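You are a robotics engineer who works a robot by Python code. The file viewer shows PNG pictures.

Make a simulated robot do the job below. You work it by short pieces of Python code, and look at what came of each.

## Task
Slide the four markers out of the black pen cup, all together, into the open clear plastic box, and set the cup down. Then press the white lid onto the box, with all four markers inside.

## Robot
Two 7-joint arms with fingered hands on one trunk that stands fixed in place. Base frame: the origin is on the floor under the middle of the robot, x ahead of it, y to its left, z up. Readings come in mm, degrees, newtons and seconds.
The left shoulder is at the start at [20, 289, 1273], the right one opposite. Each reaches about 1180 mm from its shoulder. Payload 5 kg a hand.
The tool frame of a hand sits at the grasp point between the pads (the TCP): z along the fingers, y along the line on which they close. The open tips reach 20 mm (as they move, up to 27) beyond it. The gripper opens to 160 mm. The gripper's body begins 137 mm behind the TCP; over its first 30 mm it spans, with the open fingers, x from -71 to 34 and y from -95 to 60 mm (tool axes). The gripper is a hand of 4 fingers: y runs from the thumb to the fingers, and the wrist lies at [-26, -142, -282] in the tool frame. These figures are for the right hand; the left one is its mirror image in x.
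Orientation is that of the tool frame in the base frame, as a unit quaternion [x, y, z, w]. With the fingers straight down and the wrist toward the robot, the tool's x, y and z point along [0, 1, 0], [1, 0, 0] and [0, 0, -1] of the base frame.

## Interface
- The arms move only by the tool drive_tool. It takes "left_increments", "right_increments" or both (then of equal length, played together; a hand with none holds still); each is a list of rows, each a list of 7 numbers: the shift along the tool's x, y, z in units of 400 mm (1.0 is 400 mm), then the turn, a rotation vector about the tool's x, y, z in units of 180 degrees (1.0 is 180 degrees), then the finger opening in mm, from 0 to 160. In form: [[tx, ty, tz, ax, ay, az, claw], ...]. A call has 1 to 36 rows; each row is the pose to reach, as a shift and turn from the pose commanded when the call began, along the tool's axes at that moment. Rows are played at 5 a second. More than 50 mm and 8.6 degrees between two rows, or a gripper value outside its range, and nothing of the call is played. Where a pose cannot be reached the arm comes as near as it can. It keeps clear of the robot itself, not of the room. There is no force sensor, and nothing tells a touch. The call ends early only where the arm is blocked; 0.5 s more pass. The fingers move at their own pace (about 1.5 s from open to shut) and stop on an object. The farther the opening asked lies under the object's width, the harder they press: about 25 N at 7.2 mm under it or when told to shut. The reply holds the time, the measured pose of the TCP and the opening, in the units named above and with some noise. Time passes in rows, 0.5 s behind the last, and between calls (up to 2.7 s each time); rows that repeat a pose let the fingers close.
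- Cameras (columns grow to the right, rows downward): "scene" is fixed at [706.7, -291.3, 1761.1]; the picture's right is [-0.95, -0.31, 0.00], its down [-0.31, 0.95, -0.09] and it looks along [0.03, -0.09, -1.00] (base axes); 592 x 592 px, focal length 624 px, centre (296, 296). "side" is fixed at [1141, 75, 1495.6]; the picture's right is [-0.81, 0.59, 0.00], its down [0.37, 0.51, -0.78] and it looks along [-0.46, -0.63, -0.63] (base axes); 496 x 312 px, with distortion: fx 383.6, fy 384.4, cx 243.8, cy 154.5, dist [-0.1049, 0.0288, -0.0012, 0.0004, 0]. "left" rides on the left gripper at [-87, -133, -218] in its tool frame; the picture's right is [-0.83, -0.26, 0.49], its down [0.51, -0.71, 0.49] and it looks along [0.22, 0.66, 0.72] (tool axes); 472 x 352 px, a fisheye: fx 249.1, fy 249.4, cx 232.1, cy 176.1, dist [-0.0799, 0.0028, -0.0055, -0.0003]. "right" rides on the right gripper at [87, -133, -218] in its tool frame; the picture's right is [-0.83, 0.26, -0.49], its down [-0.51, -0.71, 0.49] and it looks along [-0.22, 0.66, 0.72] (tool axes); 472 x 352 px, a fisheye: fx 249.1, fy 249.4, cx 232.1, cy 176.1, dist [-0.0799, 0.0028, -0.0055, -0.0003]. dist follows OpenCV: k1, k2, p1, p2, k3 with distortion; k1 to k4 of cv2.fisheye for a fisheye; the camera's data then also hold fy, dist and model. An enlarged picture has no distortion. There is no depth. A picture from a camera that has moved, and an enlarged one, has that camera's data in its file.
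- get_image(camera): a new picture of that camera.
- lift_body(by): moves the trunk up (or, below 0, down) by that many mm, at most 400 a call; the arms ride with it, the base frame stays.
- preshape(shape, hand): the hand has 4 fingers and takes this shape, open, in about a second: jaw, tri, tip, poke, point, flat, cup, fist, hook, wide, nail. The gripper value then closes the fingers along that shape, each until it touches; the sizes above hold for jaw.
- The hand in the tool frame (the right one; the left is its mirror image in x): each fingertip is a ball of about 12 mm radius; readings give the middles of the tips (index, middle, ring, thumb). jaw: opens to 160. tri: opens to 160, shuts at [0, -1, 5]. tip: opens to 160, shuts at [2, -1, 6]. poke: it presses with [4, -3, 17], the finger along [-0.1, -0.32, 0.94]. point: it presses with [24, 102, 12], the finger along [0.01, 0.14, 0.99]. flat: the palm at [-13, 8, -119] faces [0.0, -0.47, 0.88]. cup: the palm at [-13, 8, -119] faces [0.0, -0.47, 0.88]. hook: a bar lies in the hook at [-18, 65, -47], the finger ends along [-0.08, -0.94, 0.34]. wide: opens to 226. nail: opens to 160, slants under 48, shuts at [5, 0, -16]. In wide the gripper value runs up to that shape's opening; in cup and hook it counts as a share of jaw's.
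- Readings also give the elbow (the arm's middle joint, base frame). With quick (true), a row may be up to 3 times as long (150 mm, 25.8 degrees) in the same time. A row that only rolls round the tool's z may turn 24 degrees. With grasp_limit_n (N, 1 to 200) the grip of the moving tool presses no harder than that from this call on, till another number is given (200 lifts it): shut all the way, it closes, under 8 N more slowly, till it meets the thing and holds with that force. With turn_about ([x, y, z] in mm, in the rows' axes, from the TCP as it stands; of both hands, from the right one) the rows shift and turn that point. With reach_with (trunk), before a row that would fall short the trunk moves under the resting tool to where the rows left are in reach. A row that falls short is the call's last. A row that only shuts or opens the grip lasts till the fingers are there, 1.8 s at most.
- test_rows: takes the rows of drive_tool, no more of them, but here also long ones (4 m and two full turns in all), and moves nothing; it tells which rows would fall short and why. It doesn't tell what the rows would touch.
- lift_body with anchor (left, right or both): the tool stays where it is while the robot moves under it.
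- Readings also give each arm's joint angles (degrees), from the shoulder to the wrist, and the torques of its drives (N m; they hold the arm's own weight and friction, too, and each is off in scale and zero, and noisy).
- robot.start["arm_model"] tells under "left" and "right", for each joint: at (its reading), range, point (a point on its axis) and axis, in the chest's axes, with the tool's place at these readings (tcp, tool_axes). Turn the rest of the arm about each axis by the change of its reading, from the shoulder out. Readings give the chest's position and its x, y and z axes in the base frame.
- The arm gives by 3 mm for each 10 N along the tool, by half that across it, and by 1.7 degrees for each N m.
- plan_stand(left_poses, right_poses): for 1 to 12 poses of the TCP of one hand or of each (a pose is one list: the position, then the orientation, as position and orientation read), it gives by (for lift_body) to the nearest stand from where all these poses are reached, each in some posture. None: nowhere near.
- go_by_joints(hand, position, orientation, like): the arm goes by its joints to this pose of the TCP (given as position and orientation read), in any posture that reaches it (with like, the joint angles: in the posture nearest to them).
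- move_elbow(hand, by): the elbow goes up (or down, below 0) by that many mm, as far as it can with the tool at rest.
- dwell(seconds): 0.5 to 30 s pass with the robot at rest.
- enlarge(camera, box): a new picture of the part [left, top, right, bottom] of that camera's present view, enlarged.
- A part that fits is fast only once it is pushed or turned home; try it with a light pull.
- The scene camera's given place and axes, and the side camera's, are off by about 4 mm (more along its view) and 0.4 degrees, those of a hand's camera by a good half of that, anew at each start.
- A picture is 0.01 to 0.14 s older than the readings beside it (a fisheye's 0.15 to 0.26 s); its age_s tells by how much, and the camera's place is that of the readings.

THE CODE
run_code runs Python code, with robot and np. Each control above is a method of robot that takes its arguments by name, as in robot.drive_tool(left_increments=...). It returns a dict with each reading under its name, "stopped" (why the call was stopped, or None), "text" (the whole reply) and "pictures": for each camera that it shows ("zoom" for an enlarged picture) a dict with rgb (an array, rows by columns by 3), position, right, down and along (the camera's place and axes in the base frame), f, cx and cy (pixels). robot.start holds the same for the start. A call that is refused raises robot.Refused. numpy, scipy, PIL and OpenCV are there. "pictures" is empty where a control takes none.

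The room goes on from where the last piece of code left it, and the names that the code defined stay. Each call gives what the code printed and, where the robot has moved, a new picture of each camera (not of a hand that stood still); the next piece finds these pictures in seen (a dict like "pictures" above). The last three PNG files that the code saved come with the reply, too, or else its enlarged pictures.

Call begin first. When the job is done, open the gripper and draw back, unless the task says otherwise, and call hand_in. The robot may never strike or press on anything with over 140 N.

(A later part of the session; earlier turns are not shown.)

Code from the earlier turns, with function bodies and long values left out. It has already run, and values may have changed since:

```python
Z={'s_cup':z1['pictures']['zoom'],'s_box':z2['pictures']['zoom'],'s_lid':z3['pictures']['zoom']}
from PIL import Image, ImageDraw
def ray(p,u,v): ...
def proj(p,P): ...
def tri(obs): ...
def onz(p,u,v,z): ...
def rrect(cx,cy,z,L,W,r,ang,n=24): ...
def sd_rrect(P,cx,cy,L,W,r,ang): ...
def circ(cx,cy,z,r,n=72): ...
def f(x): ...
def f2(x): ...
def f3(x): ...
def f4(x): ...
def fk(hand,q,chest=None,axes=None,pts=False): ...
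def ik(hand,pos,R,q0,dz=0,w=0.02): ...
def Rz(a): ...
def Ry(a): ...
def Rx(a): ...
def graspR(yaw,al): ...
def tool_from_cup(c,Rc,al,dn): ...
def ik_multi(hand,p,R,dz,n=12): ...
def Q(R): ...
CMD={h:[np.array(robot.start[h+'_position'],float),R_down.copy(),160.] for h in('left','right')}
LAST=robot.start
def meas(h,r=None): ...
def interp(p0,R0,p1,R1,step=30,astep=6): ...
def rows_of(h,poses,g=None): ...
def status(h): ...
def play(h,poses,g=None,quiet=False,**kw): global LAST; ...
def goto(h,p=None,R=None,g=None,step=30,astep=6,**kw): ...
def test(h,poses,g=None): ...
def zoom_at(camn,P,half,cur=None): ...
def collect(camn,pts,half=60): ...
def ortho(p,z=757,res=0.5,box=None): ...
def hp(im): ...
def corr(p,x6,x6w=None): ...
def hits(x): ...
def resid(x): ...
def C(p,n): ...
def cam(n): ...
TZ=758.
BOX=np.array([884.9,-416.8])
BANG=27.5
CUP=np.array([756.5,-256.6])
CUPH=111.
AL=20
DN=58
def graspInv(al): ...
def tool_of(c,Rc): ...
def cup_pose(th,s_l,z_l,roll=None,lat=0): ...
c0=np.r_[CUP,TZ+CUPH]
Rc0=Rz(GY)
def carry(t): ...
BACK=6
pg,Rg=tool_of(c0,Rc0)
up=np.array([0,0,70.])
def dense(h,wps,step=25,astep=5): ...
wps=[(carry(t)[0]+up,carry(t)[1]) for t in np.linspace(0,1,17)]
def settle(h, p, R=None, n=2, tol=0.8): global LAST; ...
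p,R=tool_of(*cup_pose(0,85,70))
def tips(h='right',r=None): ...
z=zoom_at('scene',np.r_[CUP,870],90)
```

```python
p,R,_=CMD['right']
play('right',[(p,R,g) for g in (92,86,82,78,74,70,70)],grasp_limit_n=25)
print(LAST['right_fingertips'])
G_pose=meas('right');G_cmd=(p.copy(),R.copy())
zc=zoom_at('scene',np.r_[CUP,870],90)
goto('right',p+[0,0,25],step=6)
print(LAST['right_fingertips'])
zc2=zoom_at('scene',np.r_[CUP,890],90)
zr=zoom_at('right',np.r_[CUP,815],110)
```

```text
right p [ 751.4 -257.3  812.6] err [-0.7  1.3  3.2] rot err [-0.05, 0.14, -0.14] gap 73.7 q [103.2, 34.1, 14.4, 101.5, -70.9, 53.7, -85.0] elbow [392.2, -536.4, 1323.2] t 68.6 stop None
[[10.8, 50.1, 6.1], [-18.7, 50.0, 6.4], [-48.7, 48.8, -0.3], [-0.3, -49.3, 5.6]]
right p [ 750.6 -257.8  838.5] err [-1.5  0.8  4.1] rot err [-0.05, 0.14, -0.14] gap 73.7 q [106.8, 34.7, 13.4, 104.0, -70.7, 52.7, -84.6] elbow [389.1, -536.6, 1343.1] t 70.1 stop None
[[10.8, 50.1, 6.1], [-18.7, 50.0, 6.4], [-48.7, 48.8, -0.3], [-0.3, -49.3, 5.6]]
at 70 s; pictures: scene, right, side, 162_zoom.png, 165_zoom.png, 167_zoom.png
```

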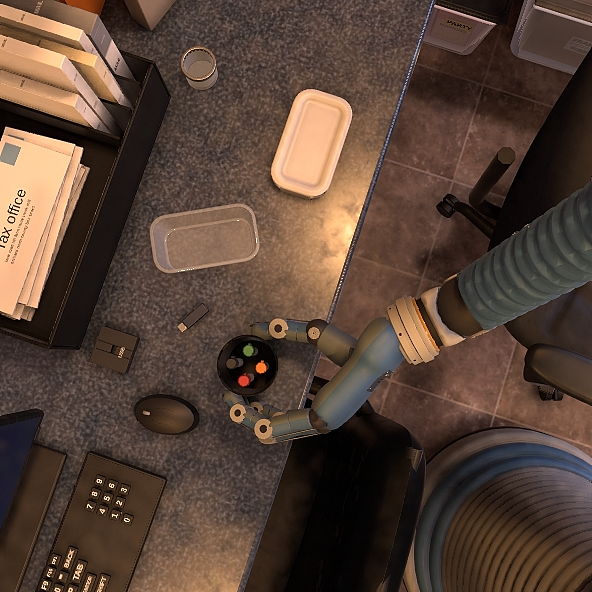

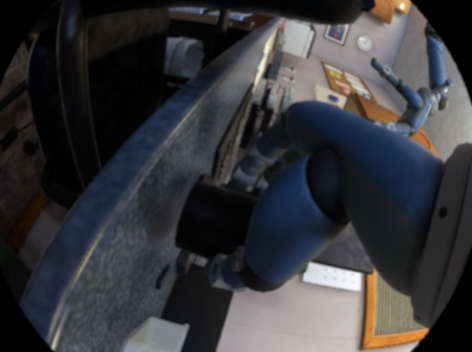

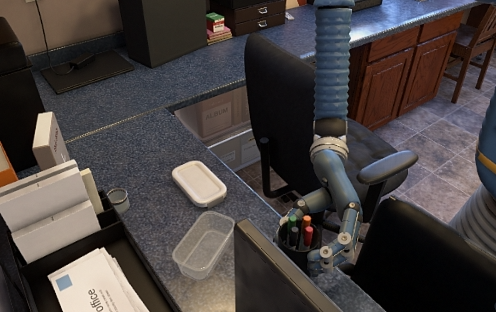

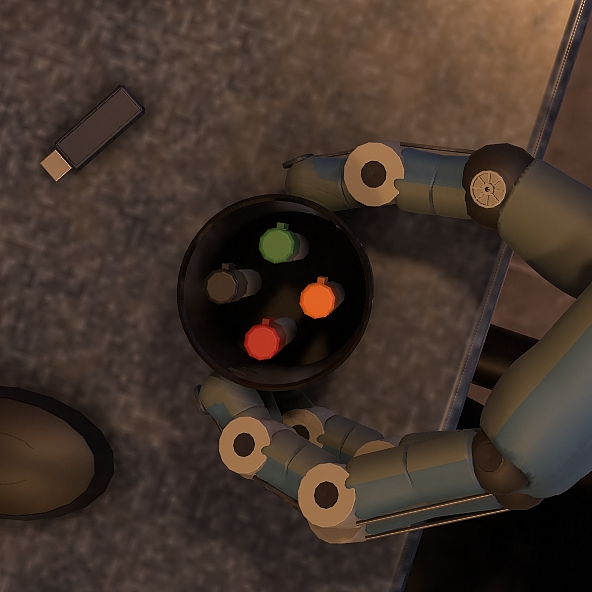

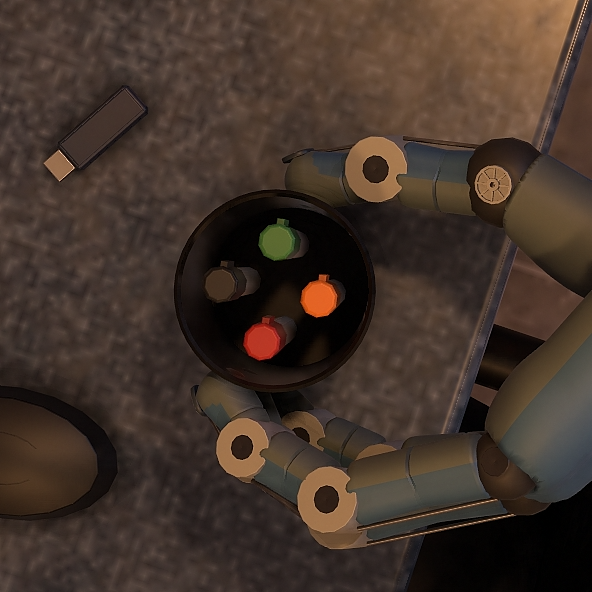

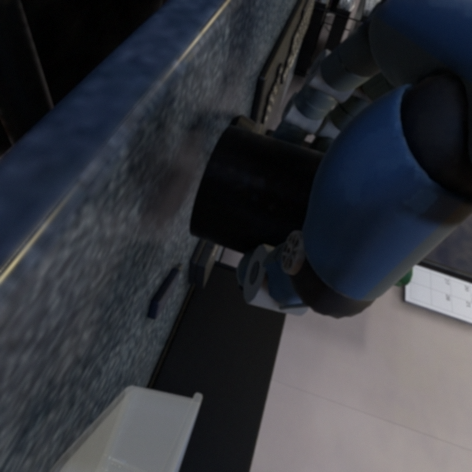

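```python
p,R,_=CMD['right']
play('right',[(p,R,g) for g in (66,66,66)])
print(LAST['right_fingertips'])
T_ct=(Rc0.T@(G_pose[0]-c0),graspInv(AL));print(T_ct[0])
pg,Rg=tool_of(c0,Rc0)
OFF=np.array([1.2,-0.8,-3.3])
goto('right',pg+[0,0,140]+OFF,Rg,step=15)
cw=[(carry(t)[0]+OFF,carry(t)[1]) for t in np.linspace(0,1,41)][1:]
play('right',dense('right',cw,step=15,astep=4))
zl=zoom_at('left',[885,-417,870],45)
zs=zoom_at('side',[885,-417,870],70)
zc=zoom_at('scene',[900,-417,870],110)
```

```text
right p [ 750.8 -257.9  838.6] err [-1.3  0.7  4.2] rot err [-0.05, 0.14, -0.14] gap 71.6 q [106.8, 34.7, 13.4, 103.9, -70.7, 52.7, -84.7] elbow [389.1, -536.6, 1343.1] t 71.0 stop None
[[10.6, 51.4, 6.4], [-19.0, 48.6, 6.5], [-48.3, 48.0, 0.4], [0.9, -49.2, 5.1]]
[ -5.1  -0.3 -56.4]
right p [ 751.6 -257.5  951.8] err [-1.   0.6  2.5] rot err [-0.05, 0.14, -0.14] gap 71.5 q [122.5, 37.4, 10.7, 112.8, -70.3, 45.4, -82.2] elbow [338.2, -555.6, 1436.4] t 73.2 stop None
right p [ 919.2 -399.4  919.1] err [-0.6 -0.8  3.6] rot err [-0.08, 0.08, 0.01] gap 71.7 q [112.0, 10.0, 21.4, 67.4, 86.1, 54.9, -58.8] elbow [440.5, -356.5, 1408.5] t 91.7 stop None
at 92 s; pictures: scene, right, side, 175_zoom.png, 177_zoom.png, 179_zoom.png
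```

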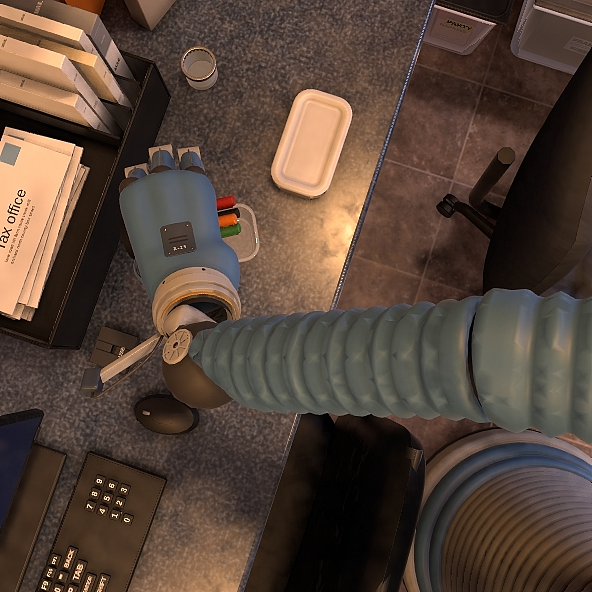

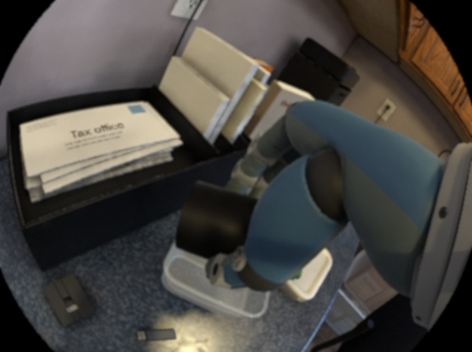

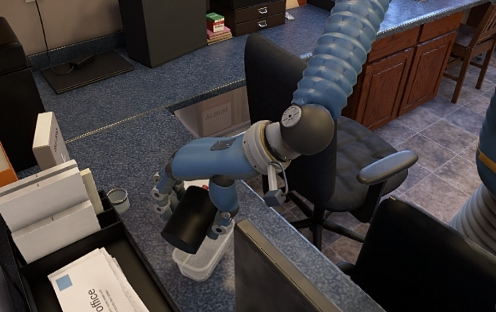

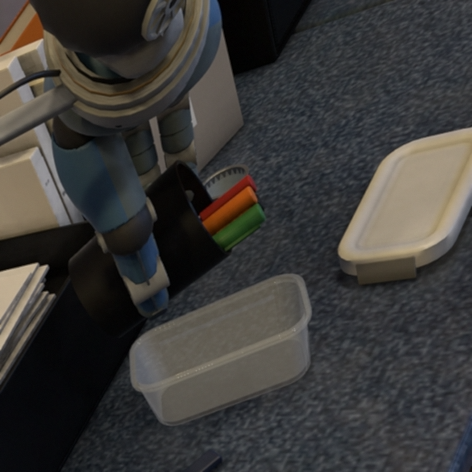

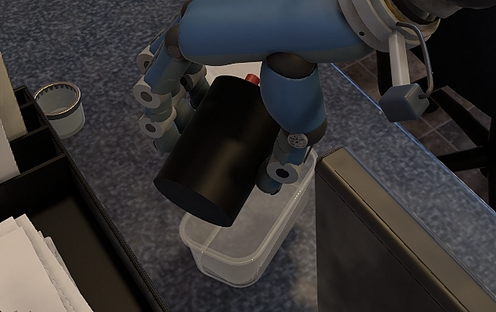

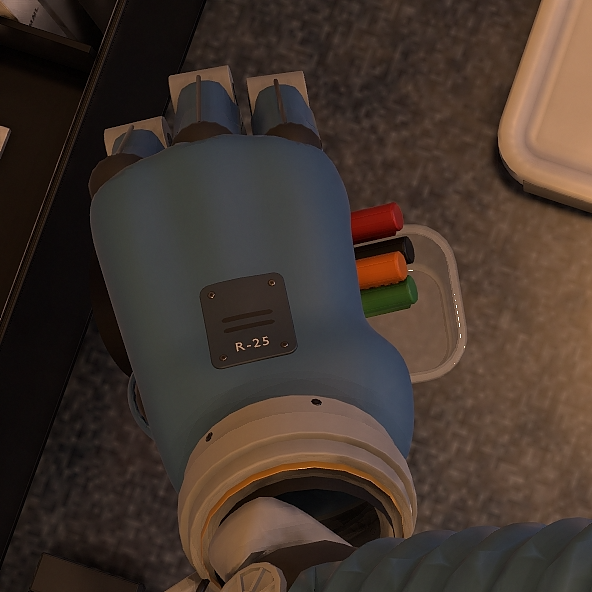

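```python
def cup_now():
    p,R=meas('right');Rc=R@T_ct[1].T;return p-Rc@T_ct[0],Rc
def overlay(pics,curves,name='ov.png',sc=1):
    ims=[]
    for p,n in pics:
        im=Image.fromarray(np.clip((p['rgb']/255.)**0.7*255,0,255).astype(np.uint8));im=im.resize((int(im.width*sc),int(im.height*sc)),Image.LANCZOS);d=ImageDraw.Draw(im)
        for c,col in curves:
            uv=proj(C(p,n),c)*sc
            for u,v in uv: d.ellipse([u-.7,v-.7,u+.7,v+.7],fill=col)
        ims.append(im)
    W=sum(i.width for i in ims);H=max(i.height for i in ims);o=Image.new('RGB',(W,H));x=0
    for i in ims:o.paste(i,(x,0));x+=i.width
    o.save(name)
def cup_curves():
    c,Rc=cup_now()
    return [(c+circ(0,0,0,42,48)@Rc.T,'lime'),(c+circ(0,0,-CUPH,39,48)@Rc.T,'lime')]
def box_curves(): return [(rrect(*BOX,817.6,164,92.4,27.8,BANG,8),'red'),(rrect(*BOX,759,146,75,20,BANG,8),'yellow')]
overlay([(zl,'left'),(zs,'side')],cup_curves()+box_curves(),sc=1.5)
overlay([(Z['s_box'],'scene'),(Z['l_box'],'left'),(Z['r_box'],'right')],box_curves(),name='ov2.png')
```

```text
at 92 s; pictures: ov.png, ov2.png
```

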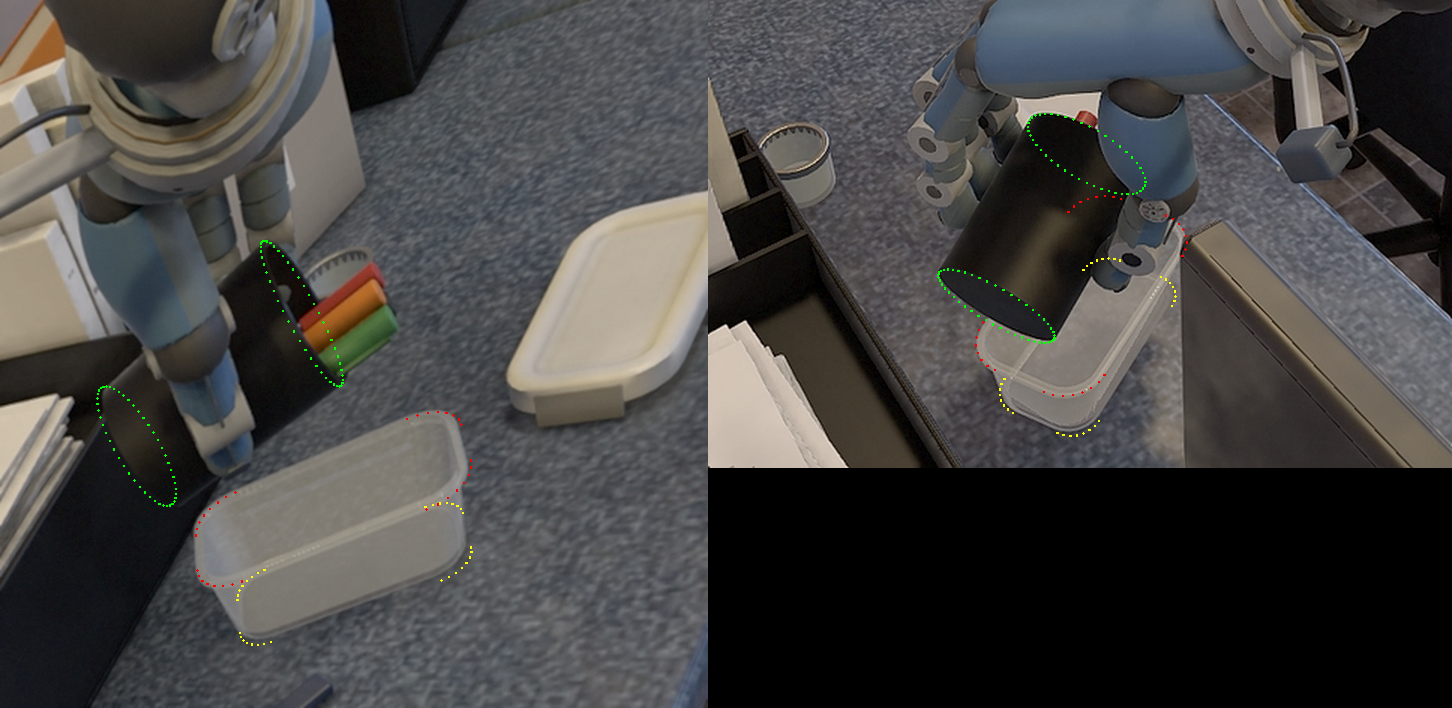

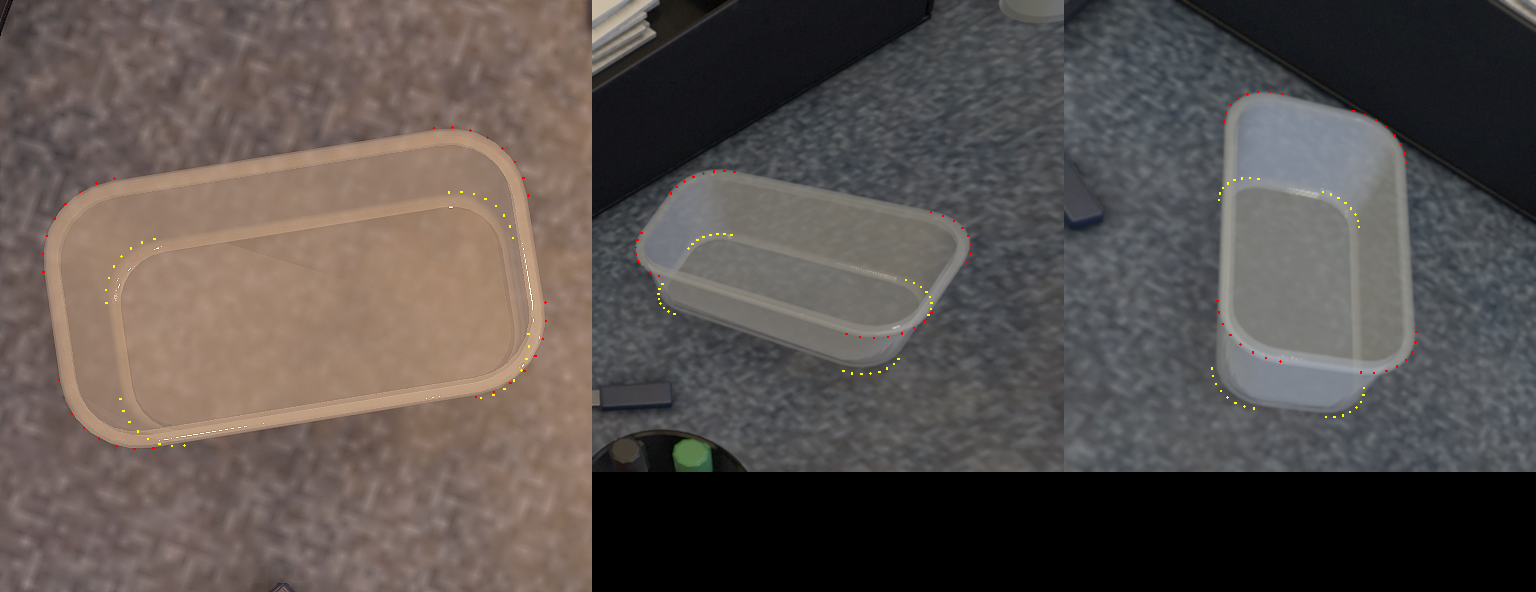

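```python
def pour_to(a,n):
    global PA
    poses=[]
    for t in np.linspace(0,1,n+1)[1:]:
        b=np.array(PA)+(np.array(a)-np.array(PA))*t
        p,R=tool_of(*cup_pose(*b));poses.append((p+OFF,R))
    ok=play('right',poses);PA=a
    c,Rc=cup_now();cd,_=cup_pose(*a);print('cup err',c-cd)
    return ok
def strip(ims,name='strip.png'):
    ims=[Image.fromarray(np.clip((p['rgb']/255.)**0.75*255,0,255).astype(np.uint8)) for p in ims]
    W=sum(i.width for i in ims);H=max(i.height for i in ims);o=Image.new('RGB',(W,H));x=0
    for i in ims:o.paste(i,(x,0));x+=i.width
    o.save(name)
PA=(-15,110,130);ims=[]
pour_to((-3,82,80),14);ims.append(zoom_at('left',[885,-417,830],35))
pour_to((5,74,60),10);ims.append(zoom_at('left',[885,-417,830],35))
zs=zoom_at('side',[905,-417,840],60)
zc=zoom_at('scene',[920,-417,850],90)
strip(ims);strip([zs,zc],'strip2.png')
```

```text
right p [ 936.9 -389.4  879.9] err [-0.7 -0.1  1.2] rot err [0.27, 0.2, -0.09] gap 71.4 q [109.9, 10.6, 18.7, 71.6, 73.4, 47.0, -36.9] elbow [445.7, -363.1, 1391.1] t 95.0 stop None
cup err [ 0.4 -0.8 -2. ]
right p [ 937.1 -388.4  869.8] err [-1.7  0.3  3.4] rot err [-0.07, 0.2, -0.17] gap 71.4 q [109.4, 11.7, 17.4, 76.0, 61.2, 45.6, -19.6] elbow [445.6, -372.4, 1388.9] t 97.9 stop None
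cup err [-0.6 -0.4  0.3]
at 98 s; pictures: scene, right, side, strip.png, strip2.png
```

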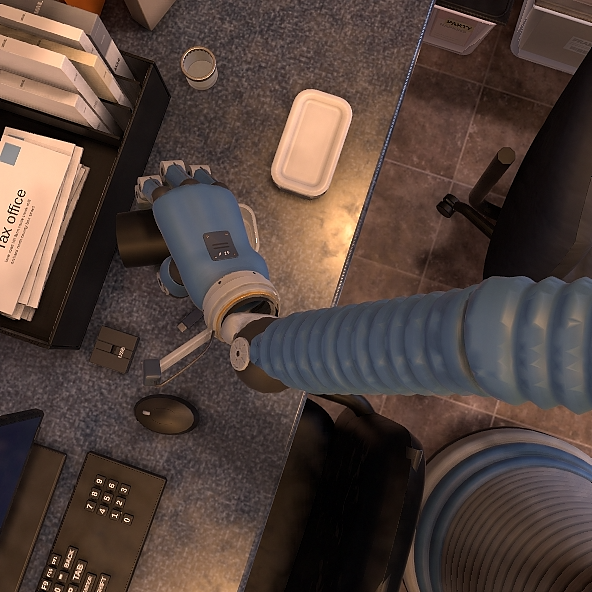

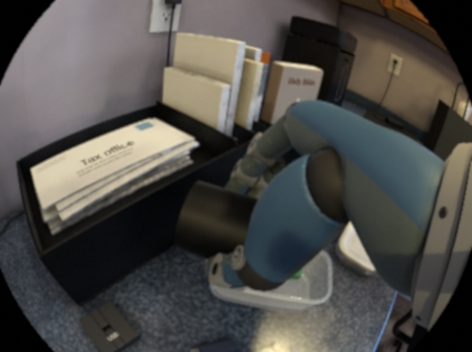

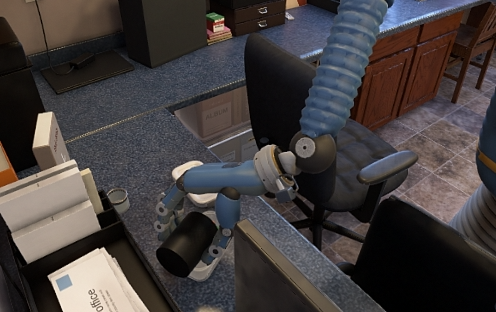

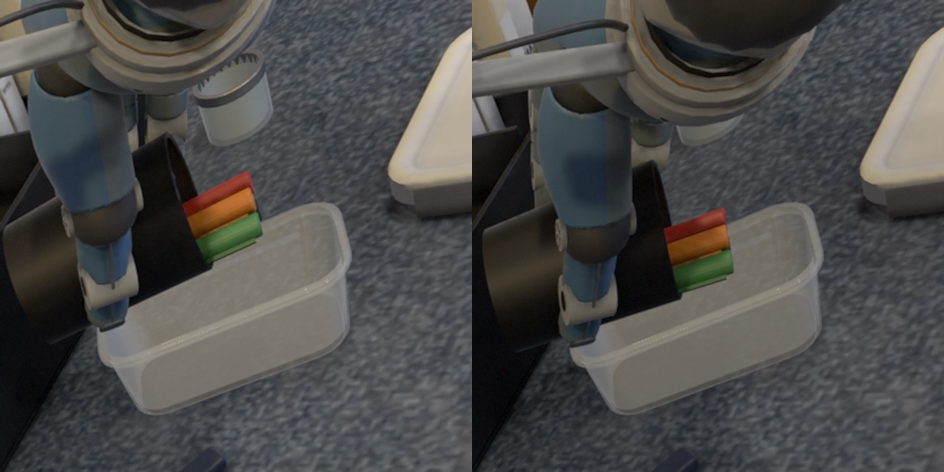

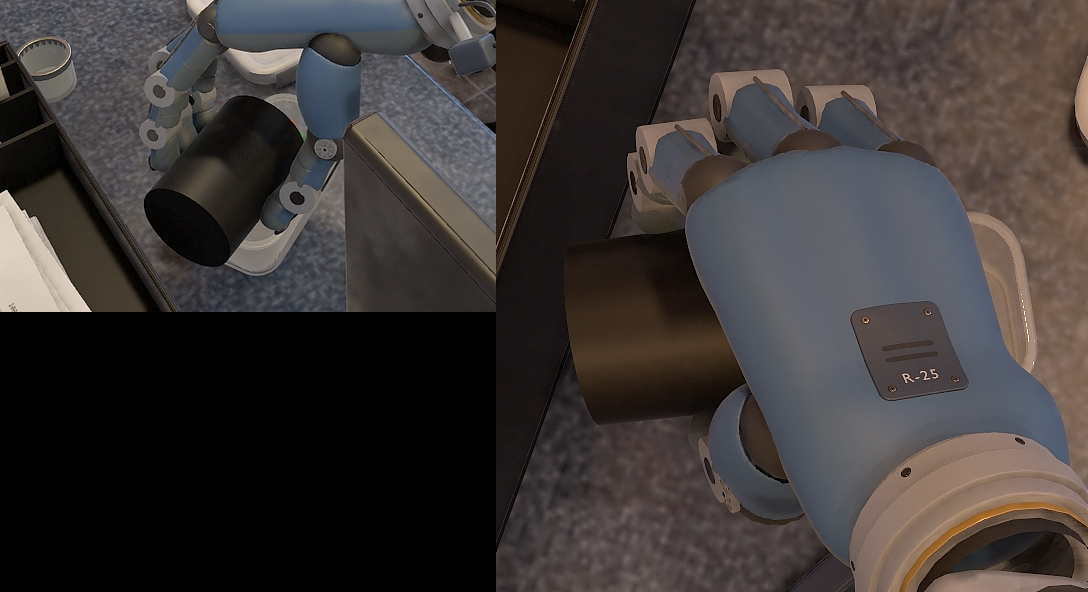

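```python
ims=[]
for a,n in [((10,73,52),6),((15,72,47),6),((20,72,46),8)]:
    pour_to(a,n);ims.append(zoom_at('left',[875,-422,820],32))
strip(ims)
```

```text
right p [ 933.8 -388.6  866.3] err [-1.7  1.8  3.5] rot err [0.04, -0.03, -0.13] gap 71.3 q [109.1, 13.4, 17.4, 79.4, 52.1, 46.4, -8.5] elbow [444.0, -380.4, 1386.1] t 99.7 stop None
cup err [-0.6  1.1  0.2]
right p [ 929.4 -391.8  864.9] err [-2.5  0.5  3.2] rot err [0.13, 0.06, 0.07] gap 71.3 q [108.6, 15.5, 18.0, 82.2, 43.6, 48.3, 0.9] elbow [442.3, -396.1, 1382.3] t 101.4 stop None
cup err [-1.3 -0.3 -0.1]
right p [ 925.8 -394.4  867.3] err [-1.3  0.4  3.2] rot err [0.11, 0.05, -0.1] gap 71.0 q [107.9, 17.8, 18.8, 84.9, 35.7, 51.3, 9.2] elbow [439.4, -413.8, 1374.8] t 103.4 stop None
cup err [-0.2 -0.3 -0.1]
at 103 s; pictures: scene, right, side, strip.png
```

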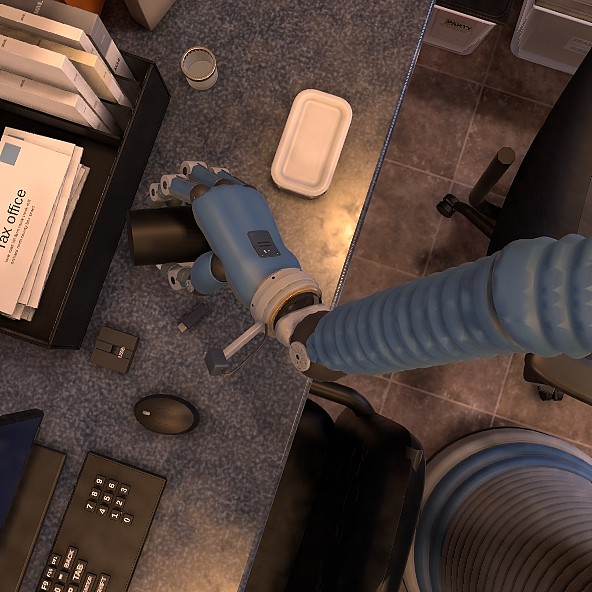

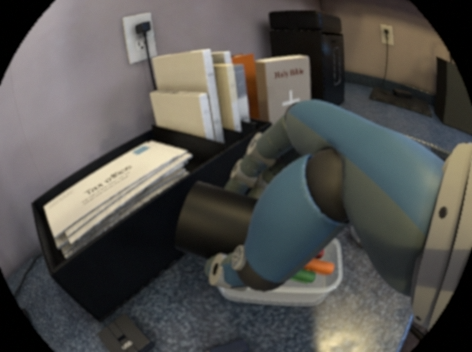

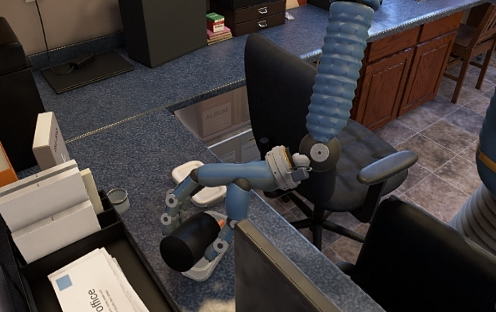

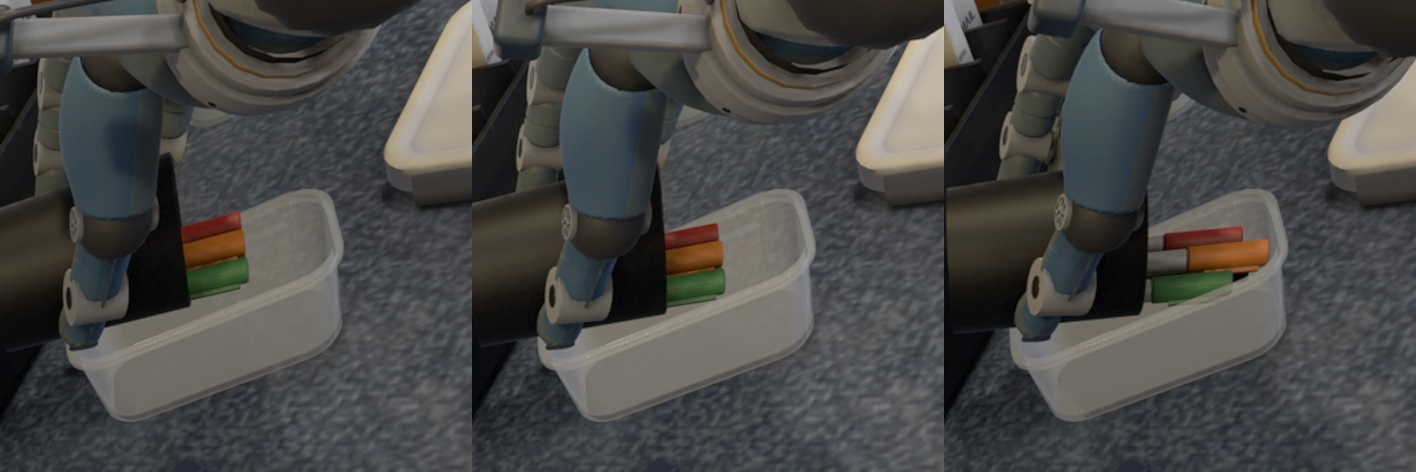

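```python
LAST=robot.dwell(seconds=1)
a=zoom_at('left',[865,-427,805],27);b=zoom_at('right',[855,-432,800],55)
strip([a,b])
```

```text
at 104 s; pictures: scene, side, strip.png
```

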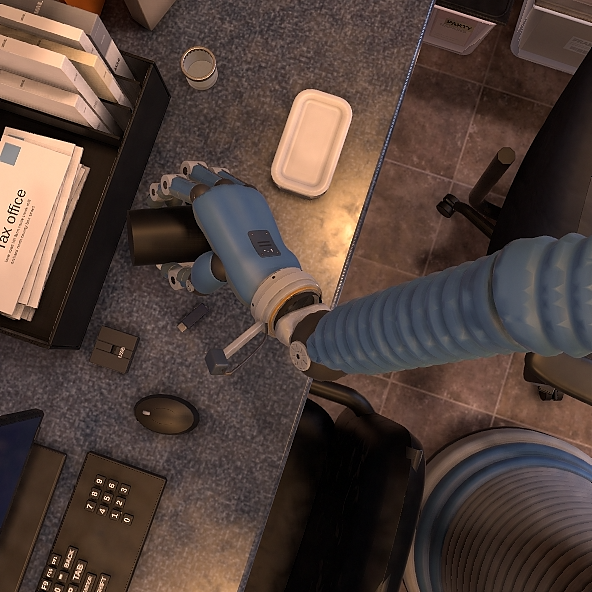

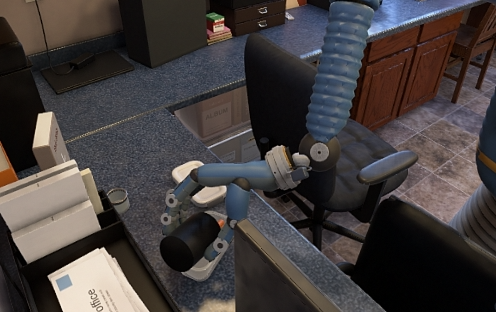

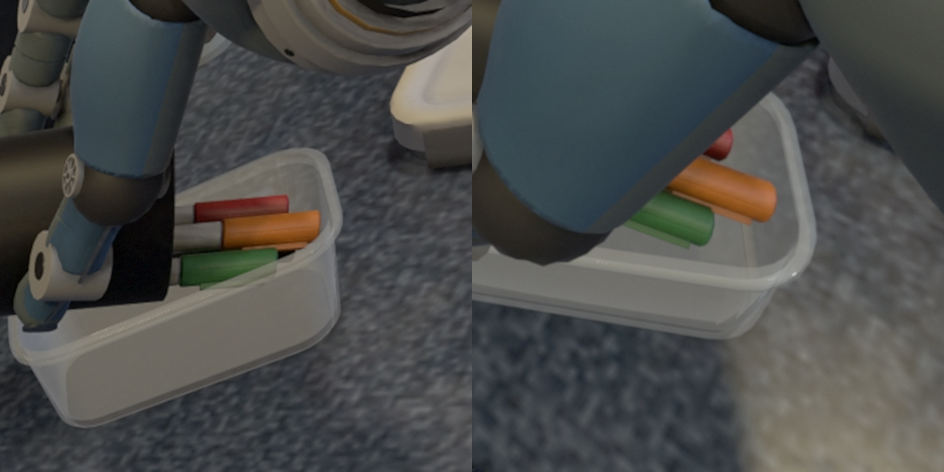

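```python
ims=[];imr=[]
for a,n in [((25,72,46),8),((30,72,47),8)]:
    pour_to(a,n);ims.append(zoom_at('left',[870,-425,805],27));imr.append(zoom_at('right',[860,-430,800],60))
strip(ims);strip(imr,'strip2.png')
```

```text
right p [ 920.8 -396.5  869.1] err [-1.3  0.9  2. ] rot err [-0.27, 0.02, 0.0] gap 71.4 q [106.9, 20.0, 19.7, 87.2, 28.7, 54.7, 16.3] elbow [436.0, -433.1, 1365.8] t 106.4 stop None
cup err [-0.1 -0.1 -1.2]
right p [ 915.5 -400.2  874.6] err [-1.4 -0.1  4. ] rot err [-0.13, 0.1, 0.02] gap 71.6 q [105.8, 22.1, 20.5, 88.9, 22.6, 58.0, 22.6] elbow [432.3, -444.8, 1356.7] t 108.3 stop None
cup err [-0.2 -1.   0.8]
at 108 s; pictures: scene, right, side, strip.png, strip2.png
```

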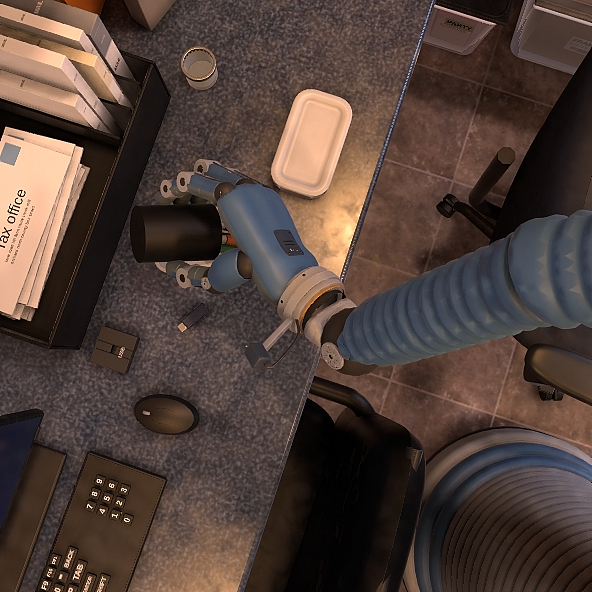

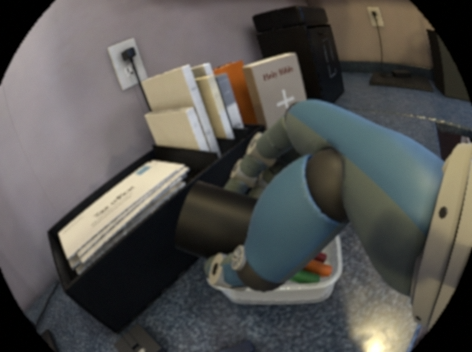

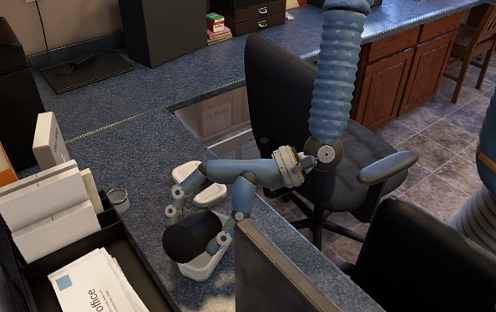

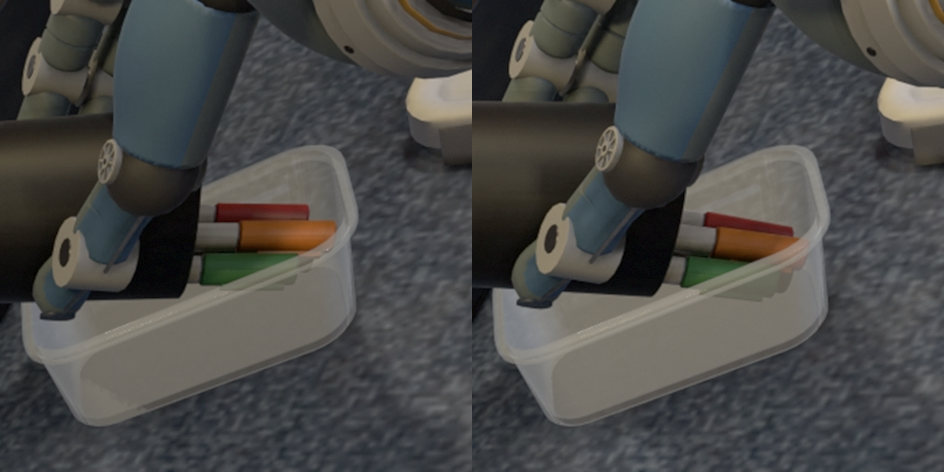

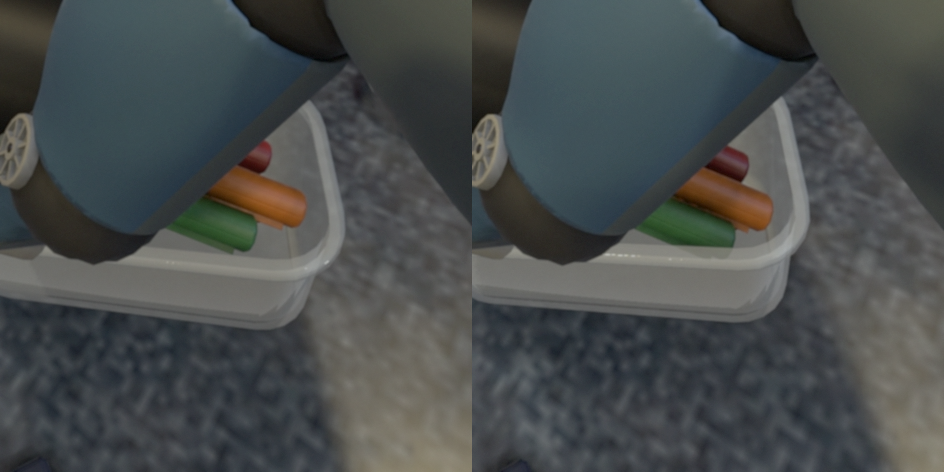

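```python
def boxco(P):
    u=Rz(BANG+180);d=u.T@(np.array(P)-np.r_[BOX,TZ]);return d+[82,0,0]
for n,l,r_ in [('o',(332,251),(294,213)),('r',(318,236),(270,166)),('g',(312,281),(256,238))]:
    X,res=tri([(C(ims[1],'left'),*l),(C(imr[1],'right'),*r_)]);print(n,boxco(X),res[0])
LAST=robot.dwell(seconds=2)
a=zoom_at('left',[865,-427,805],27);b=zoom_at('right',[850,-435,795],45)
overlay([(a,'left'),(b,'right')],cup_curves()+box_curves(),sc=1.5)
print(LAST['right_fingertips'])
```

```text
o [149.6  -9.9  33.5] [-1.3 -0.7  0.1]
r [144.2  18.6  24.2] [-0.4 -0.2  0. ]
g [136.3 -16.4  26. ] [0.4 0.2 0. ]
[[9.4, 50.3, 6.5], [-19.4, 49.3, 5.7], [-47.9, 48.4, 1.0], [0.3, -48.9, 4.3]]
at 110 s; pictures: scene, side, ov.png
```

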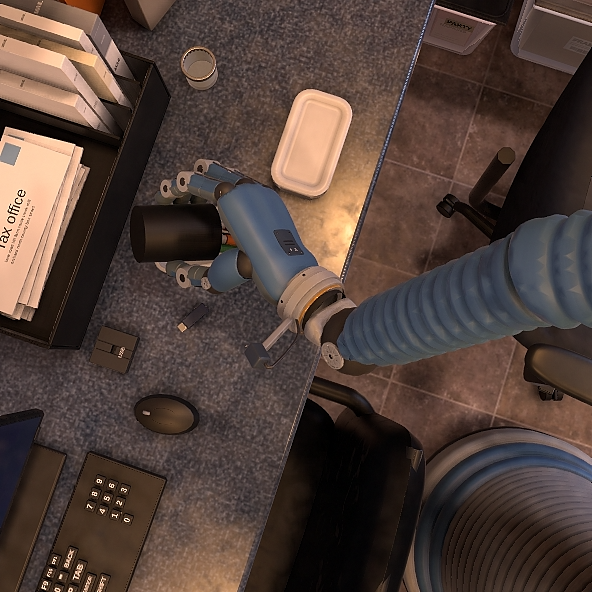

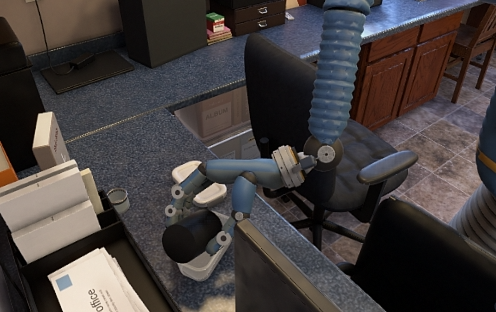

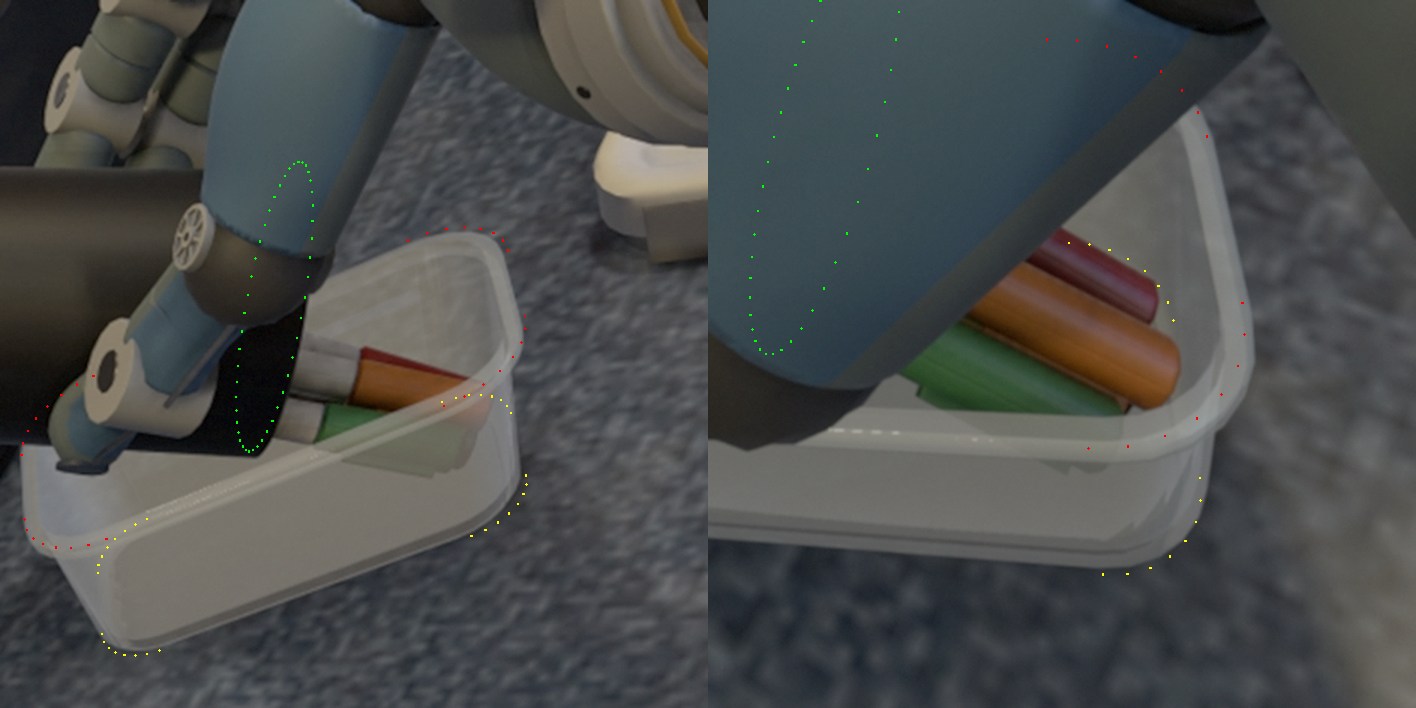

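```python
def tray_clear(a):
    c,Rc=cup_pose(*a)
    P=np.vstack([c+circ(0,0,-h,42-3*h/CUPH,72)@Rc.T for h in np.linspace(0,CUPH,12)])
    dx=1019-P[:,0];dz=P[:,2]-901
    return np.where((dx>0)&(dz>0),np.hypot(dx,dz),np.maximum(dx,dz)).min()
steps=[(34,58,58),(39,45,66),(44,32,70),(48,20,74),(50,12,82)]
print([round(tray_clear(a),1) for a in steps])
test('right',[(tool_of(*cup_pose(*a))[0]+OFF,tool_of(*cup_pose(*a))[1]) for a in steps])
ims=[];imr=[]
for a in steps[:2]:
    pour_to(a,12);LAST=robot.dwell(seconds=1);ims.append(zoom_at('left',[880,-420,810],30));imr.append(zoom_at('right',[870,-425,800],65))
strip(ims);strip(imr,'strip2.png')
```

```text
[np.float64(25.6), np.float64(20.0), np.float64(17.8), np.float64(18.8), np.float64(20.8)]
every row is in reach
right fingertips at the last pose, as now bent (base frame): [[972.0, -428.0, 927.0], [963.0, -434.0, 900.0], [949.0, -439.0, 874.0], [936.0, -336.0, 905.0]]
right p [ 924.3 -396.2  886.5] err [-0.7 -0.3  3.3] rot err [-0.09, 0.27, -0.08] gap 71.5 q [105.2, 22.8, 21.6, 88.6, 19.5, 59.5, 26.1] elbow [429.0, -450.4, 1350.6] t 113.2 stop None
cup err [ 0.3 -1.1  0.2]
right p [ 929.5 -393.6  895.6] err [-1.5 -0.8  2.9] rot err [0.05, -0.07, -0.11] gap 71.6 q [103.5, 23.5, 22.9, 88.0, 15.0, 62.3, 31.2] elbow [429.6, -455.8, 1339.3] t 117.1 stop None
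cup err [-0.3 -1.5 -0.5]
at 118 s; pictures: scene, right, side, strip.png, strip2.png
```

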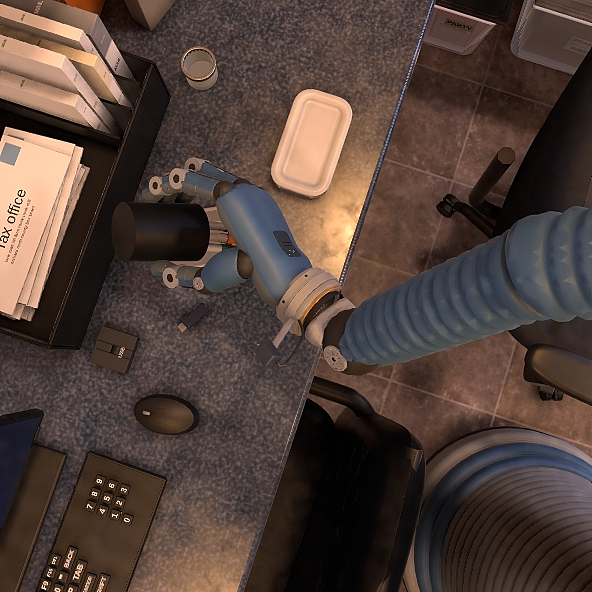

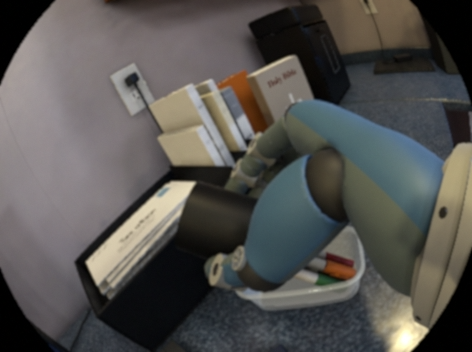

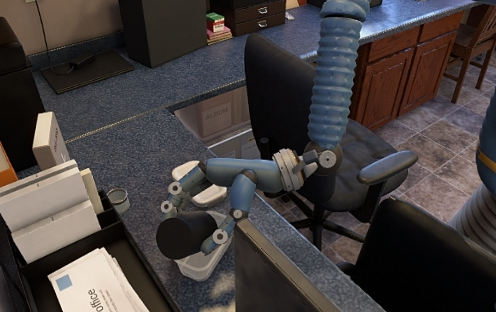

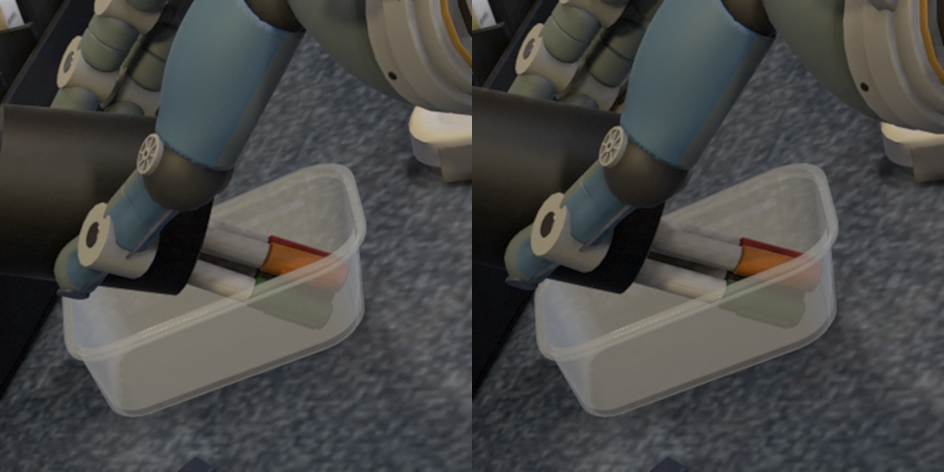

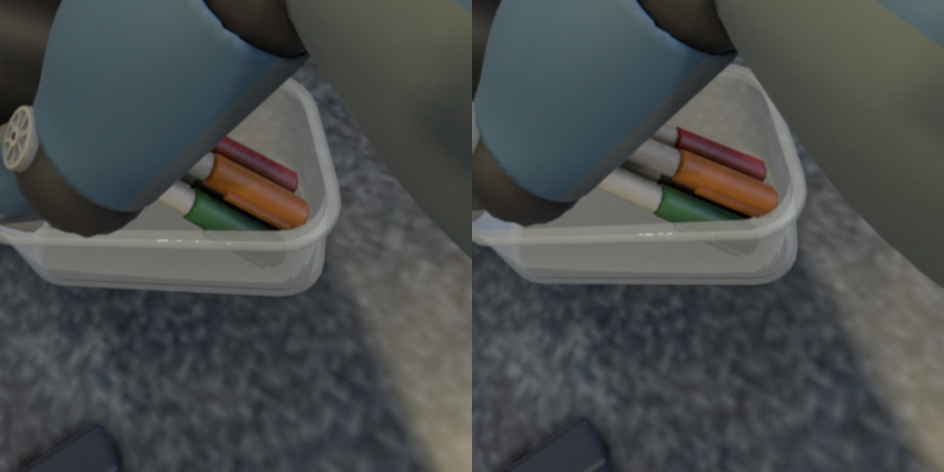

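```python
ims=[];imr=[]
for a in [(43,33,67),(47,21,71),(50,12,80)]:
    pour_to(a,12);LAST=robot.dwell(seconds=1);ims.append(zoom_at('left',[885,-417,810],30));imr.append(zoom_at('right',[880,-420,800],70))
strip(ims);strip(imr,'strip2.png')
```

```text
right p [ 936.4 -389.3  897. ] err [-0.7  0.3  2.5] rot err [-0.15, 0.42, -0.13] gap 71.6 q [101.6, 23.7, 23.8, 86.5, 12.1, 64.0, 34.7] elbow [434.3, -456.7, 1325.3] t 120.7 stop None
cup err [ 0.1 -0.6 -0.5]
right p [ 942.2 -386.8  902.1] err [-1.  -0.4  3.1] rot err [-0.08, 0.22, -0.11] gap 71.6 q [99.9, 23.8, 24.8, 85.2, 9.2, 65.9, 38.4] elbow [433.9, -455.9, 1312.2] t 124.4 stop None
cup err [-0.  -1.2 -0. ]
right p [ 947.2 -383.7  910.3] err [-0.6  0.3  2.2] rot err [0.27, 0.22, -0.14] gap 71.8 q [99.1, 24.0, 25.6, 84.5, 7.4, 67.1, 41.0] elbow [433.7, -454.7, 1309.3] t 128.2 stop None
cup err [ 0.4 -0.2 -1.1]
at 129 s; pictures: scene, right, side, strip.png, strip2.png
```

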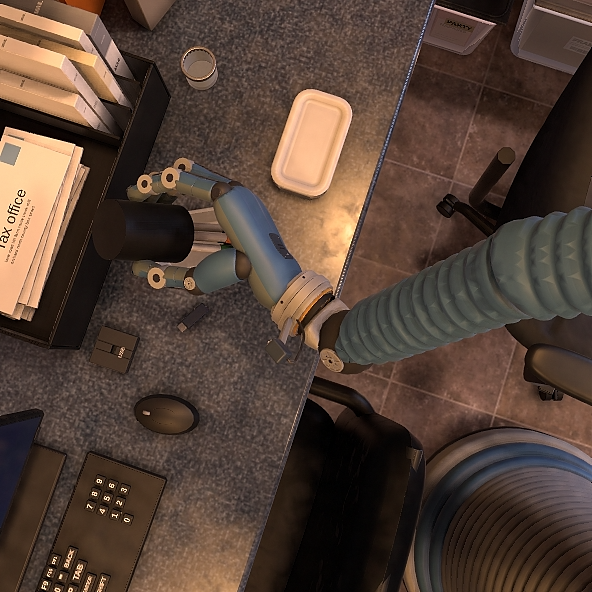

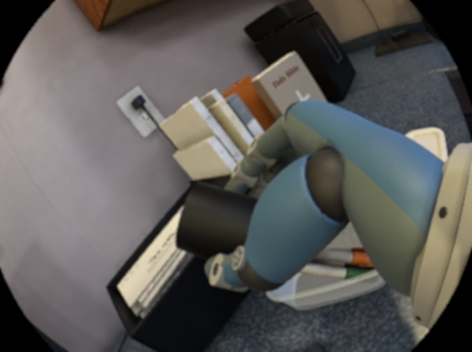

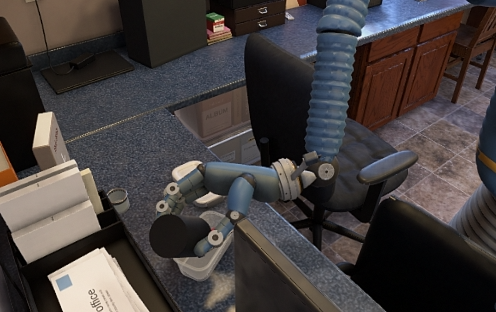

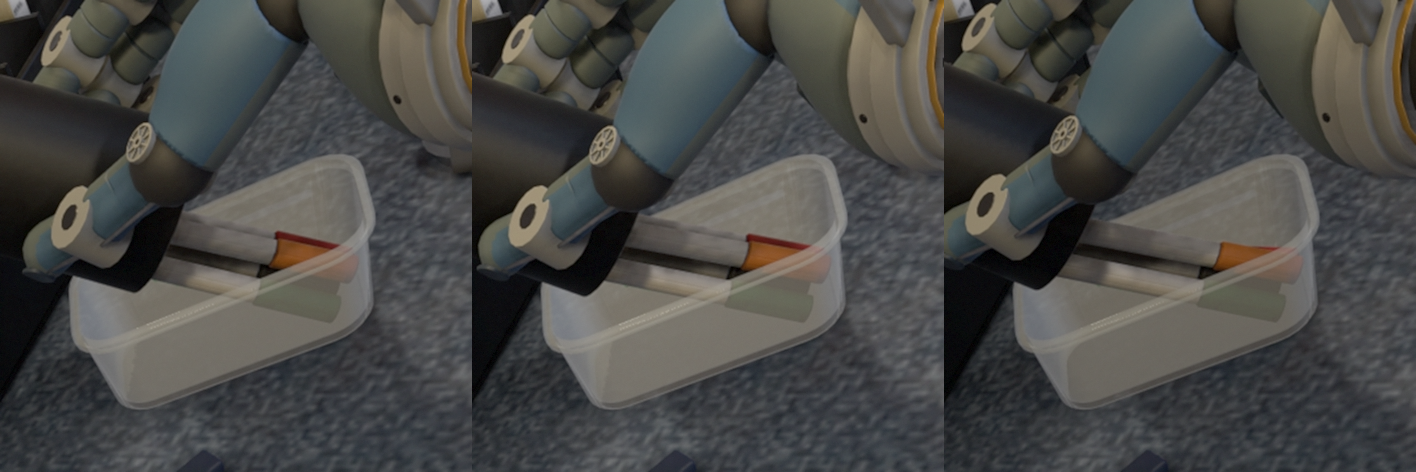

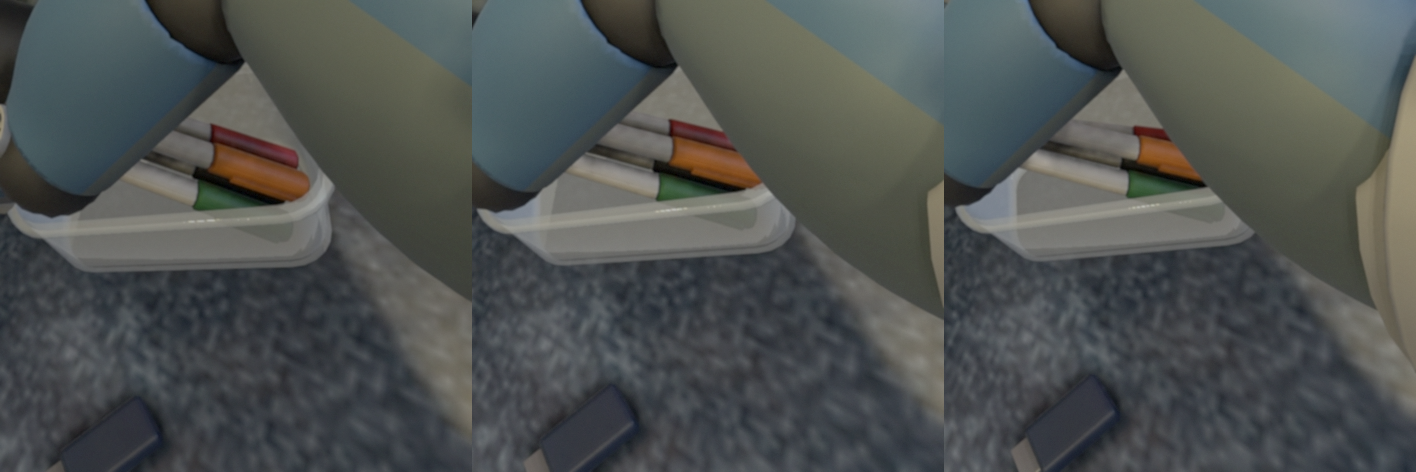

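```python
a=zoom_at('left',[895,-412,810],27);b=zoom_at('right',[890,-415,800],60);c_=zoom_at('scene',[900,-410,810],60)
overlay([(a,'left'),(b,'right')],cup_curves()+box_curves(),sc=1.5)
overlay([(c_,'scene')],cup_curves()+box_curves(),name='ov2.png',sc=1.5)
print(LAST['right_fingertips'])
```

```text
[[10.0, 51.2, 6.9], [-18.9, 50.6, 5.8], [-47.9, 48.4, 1.0], [0.4, -48.3, 4.7]]
at 129 s; pictures: ov.png, ov2.png
```

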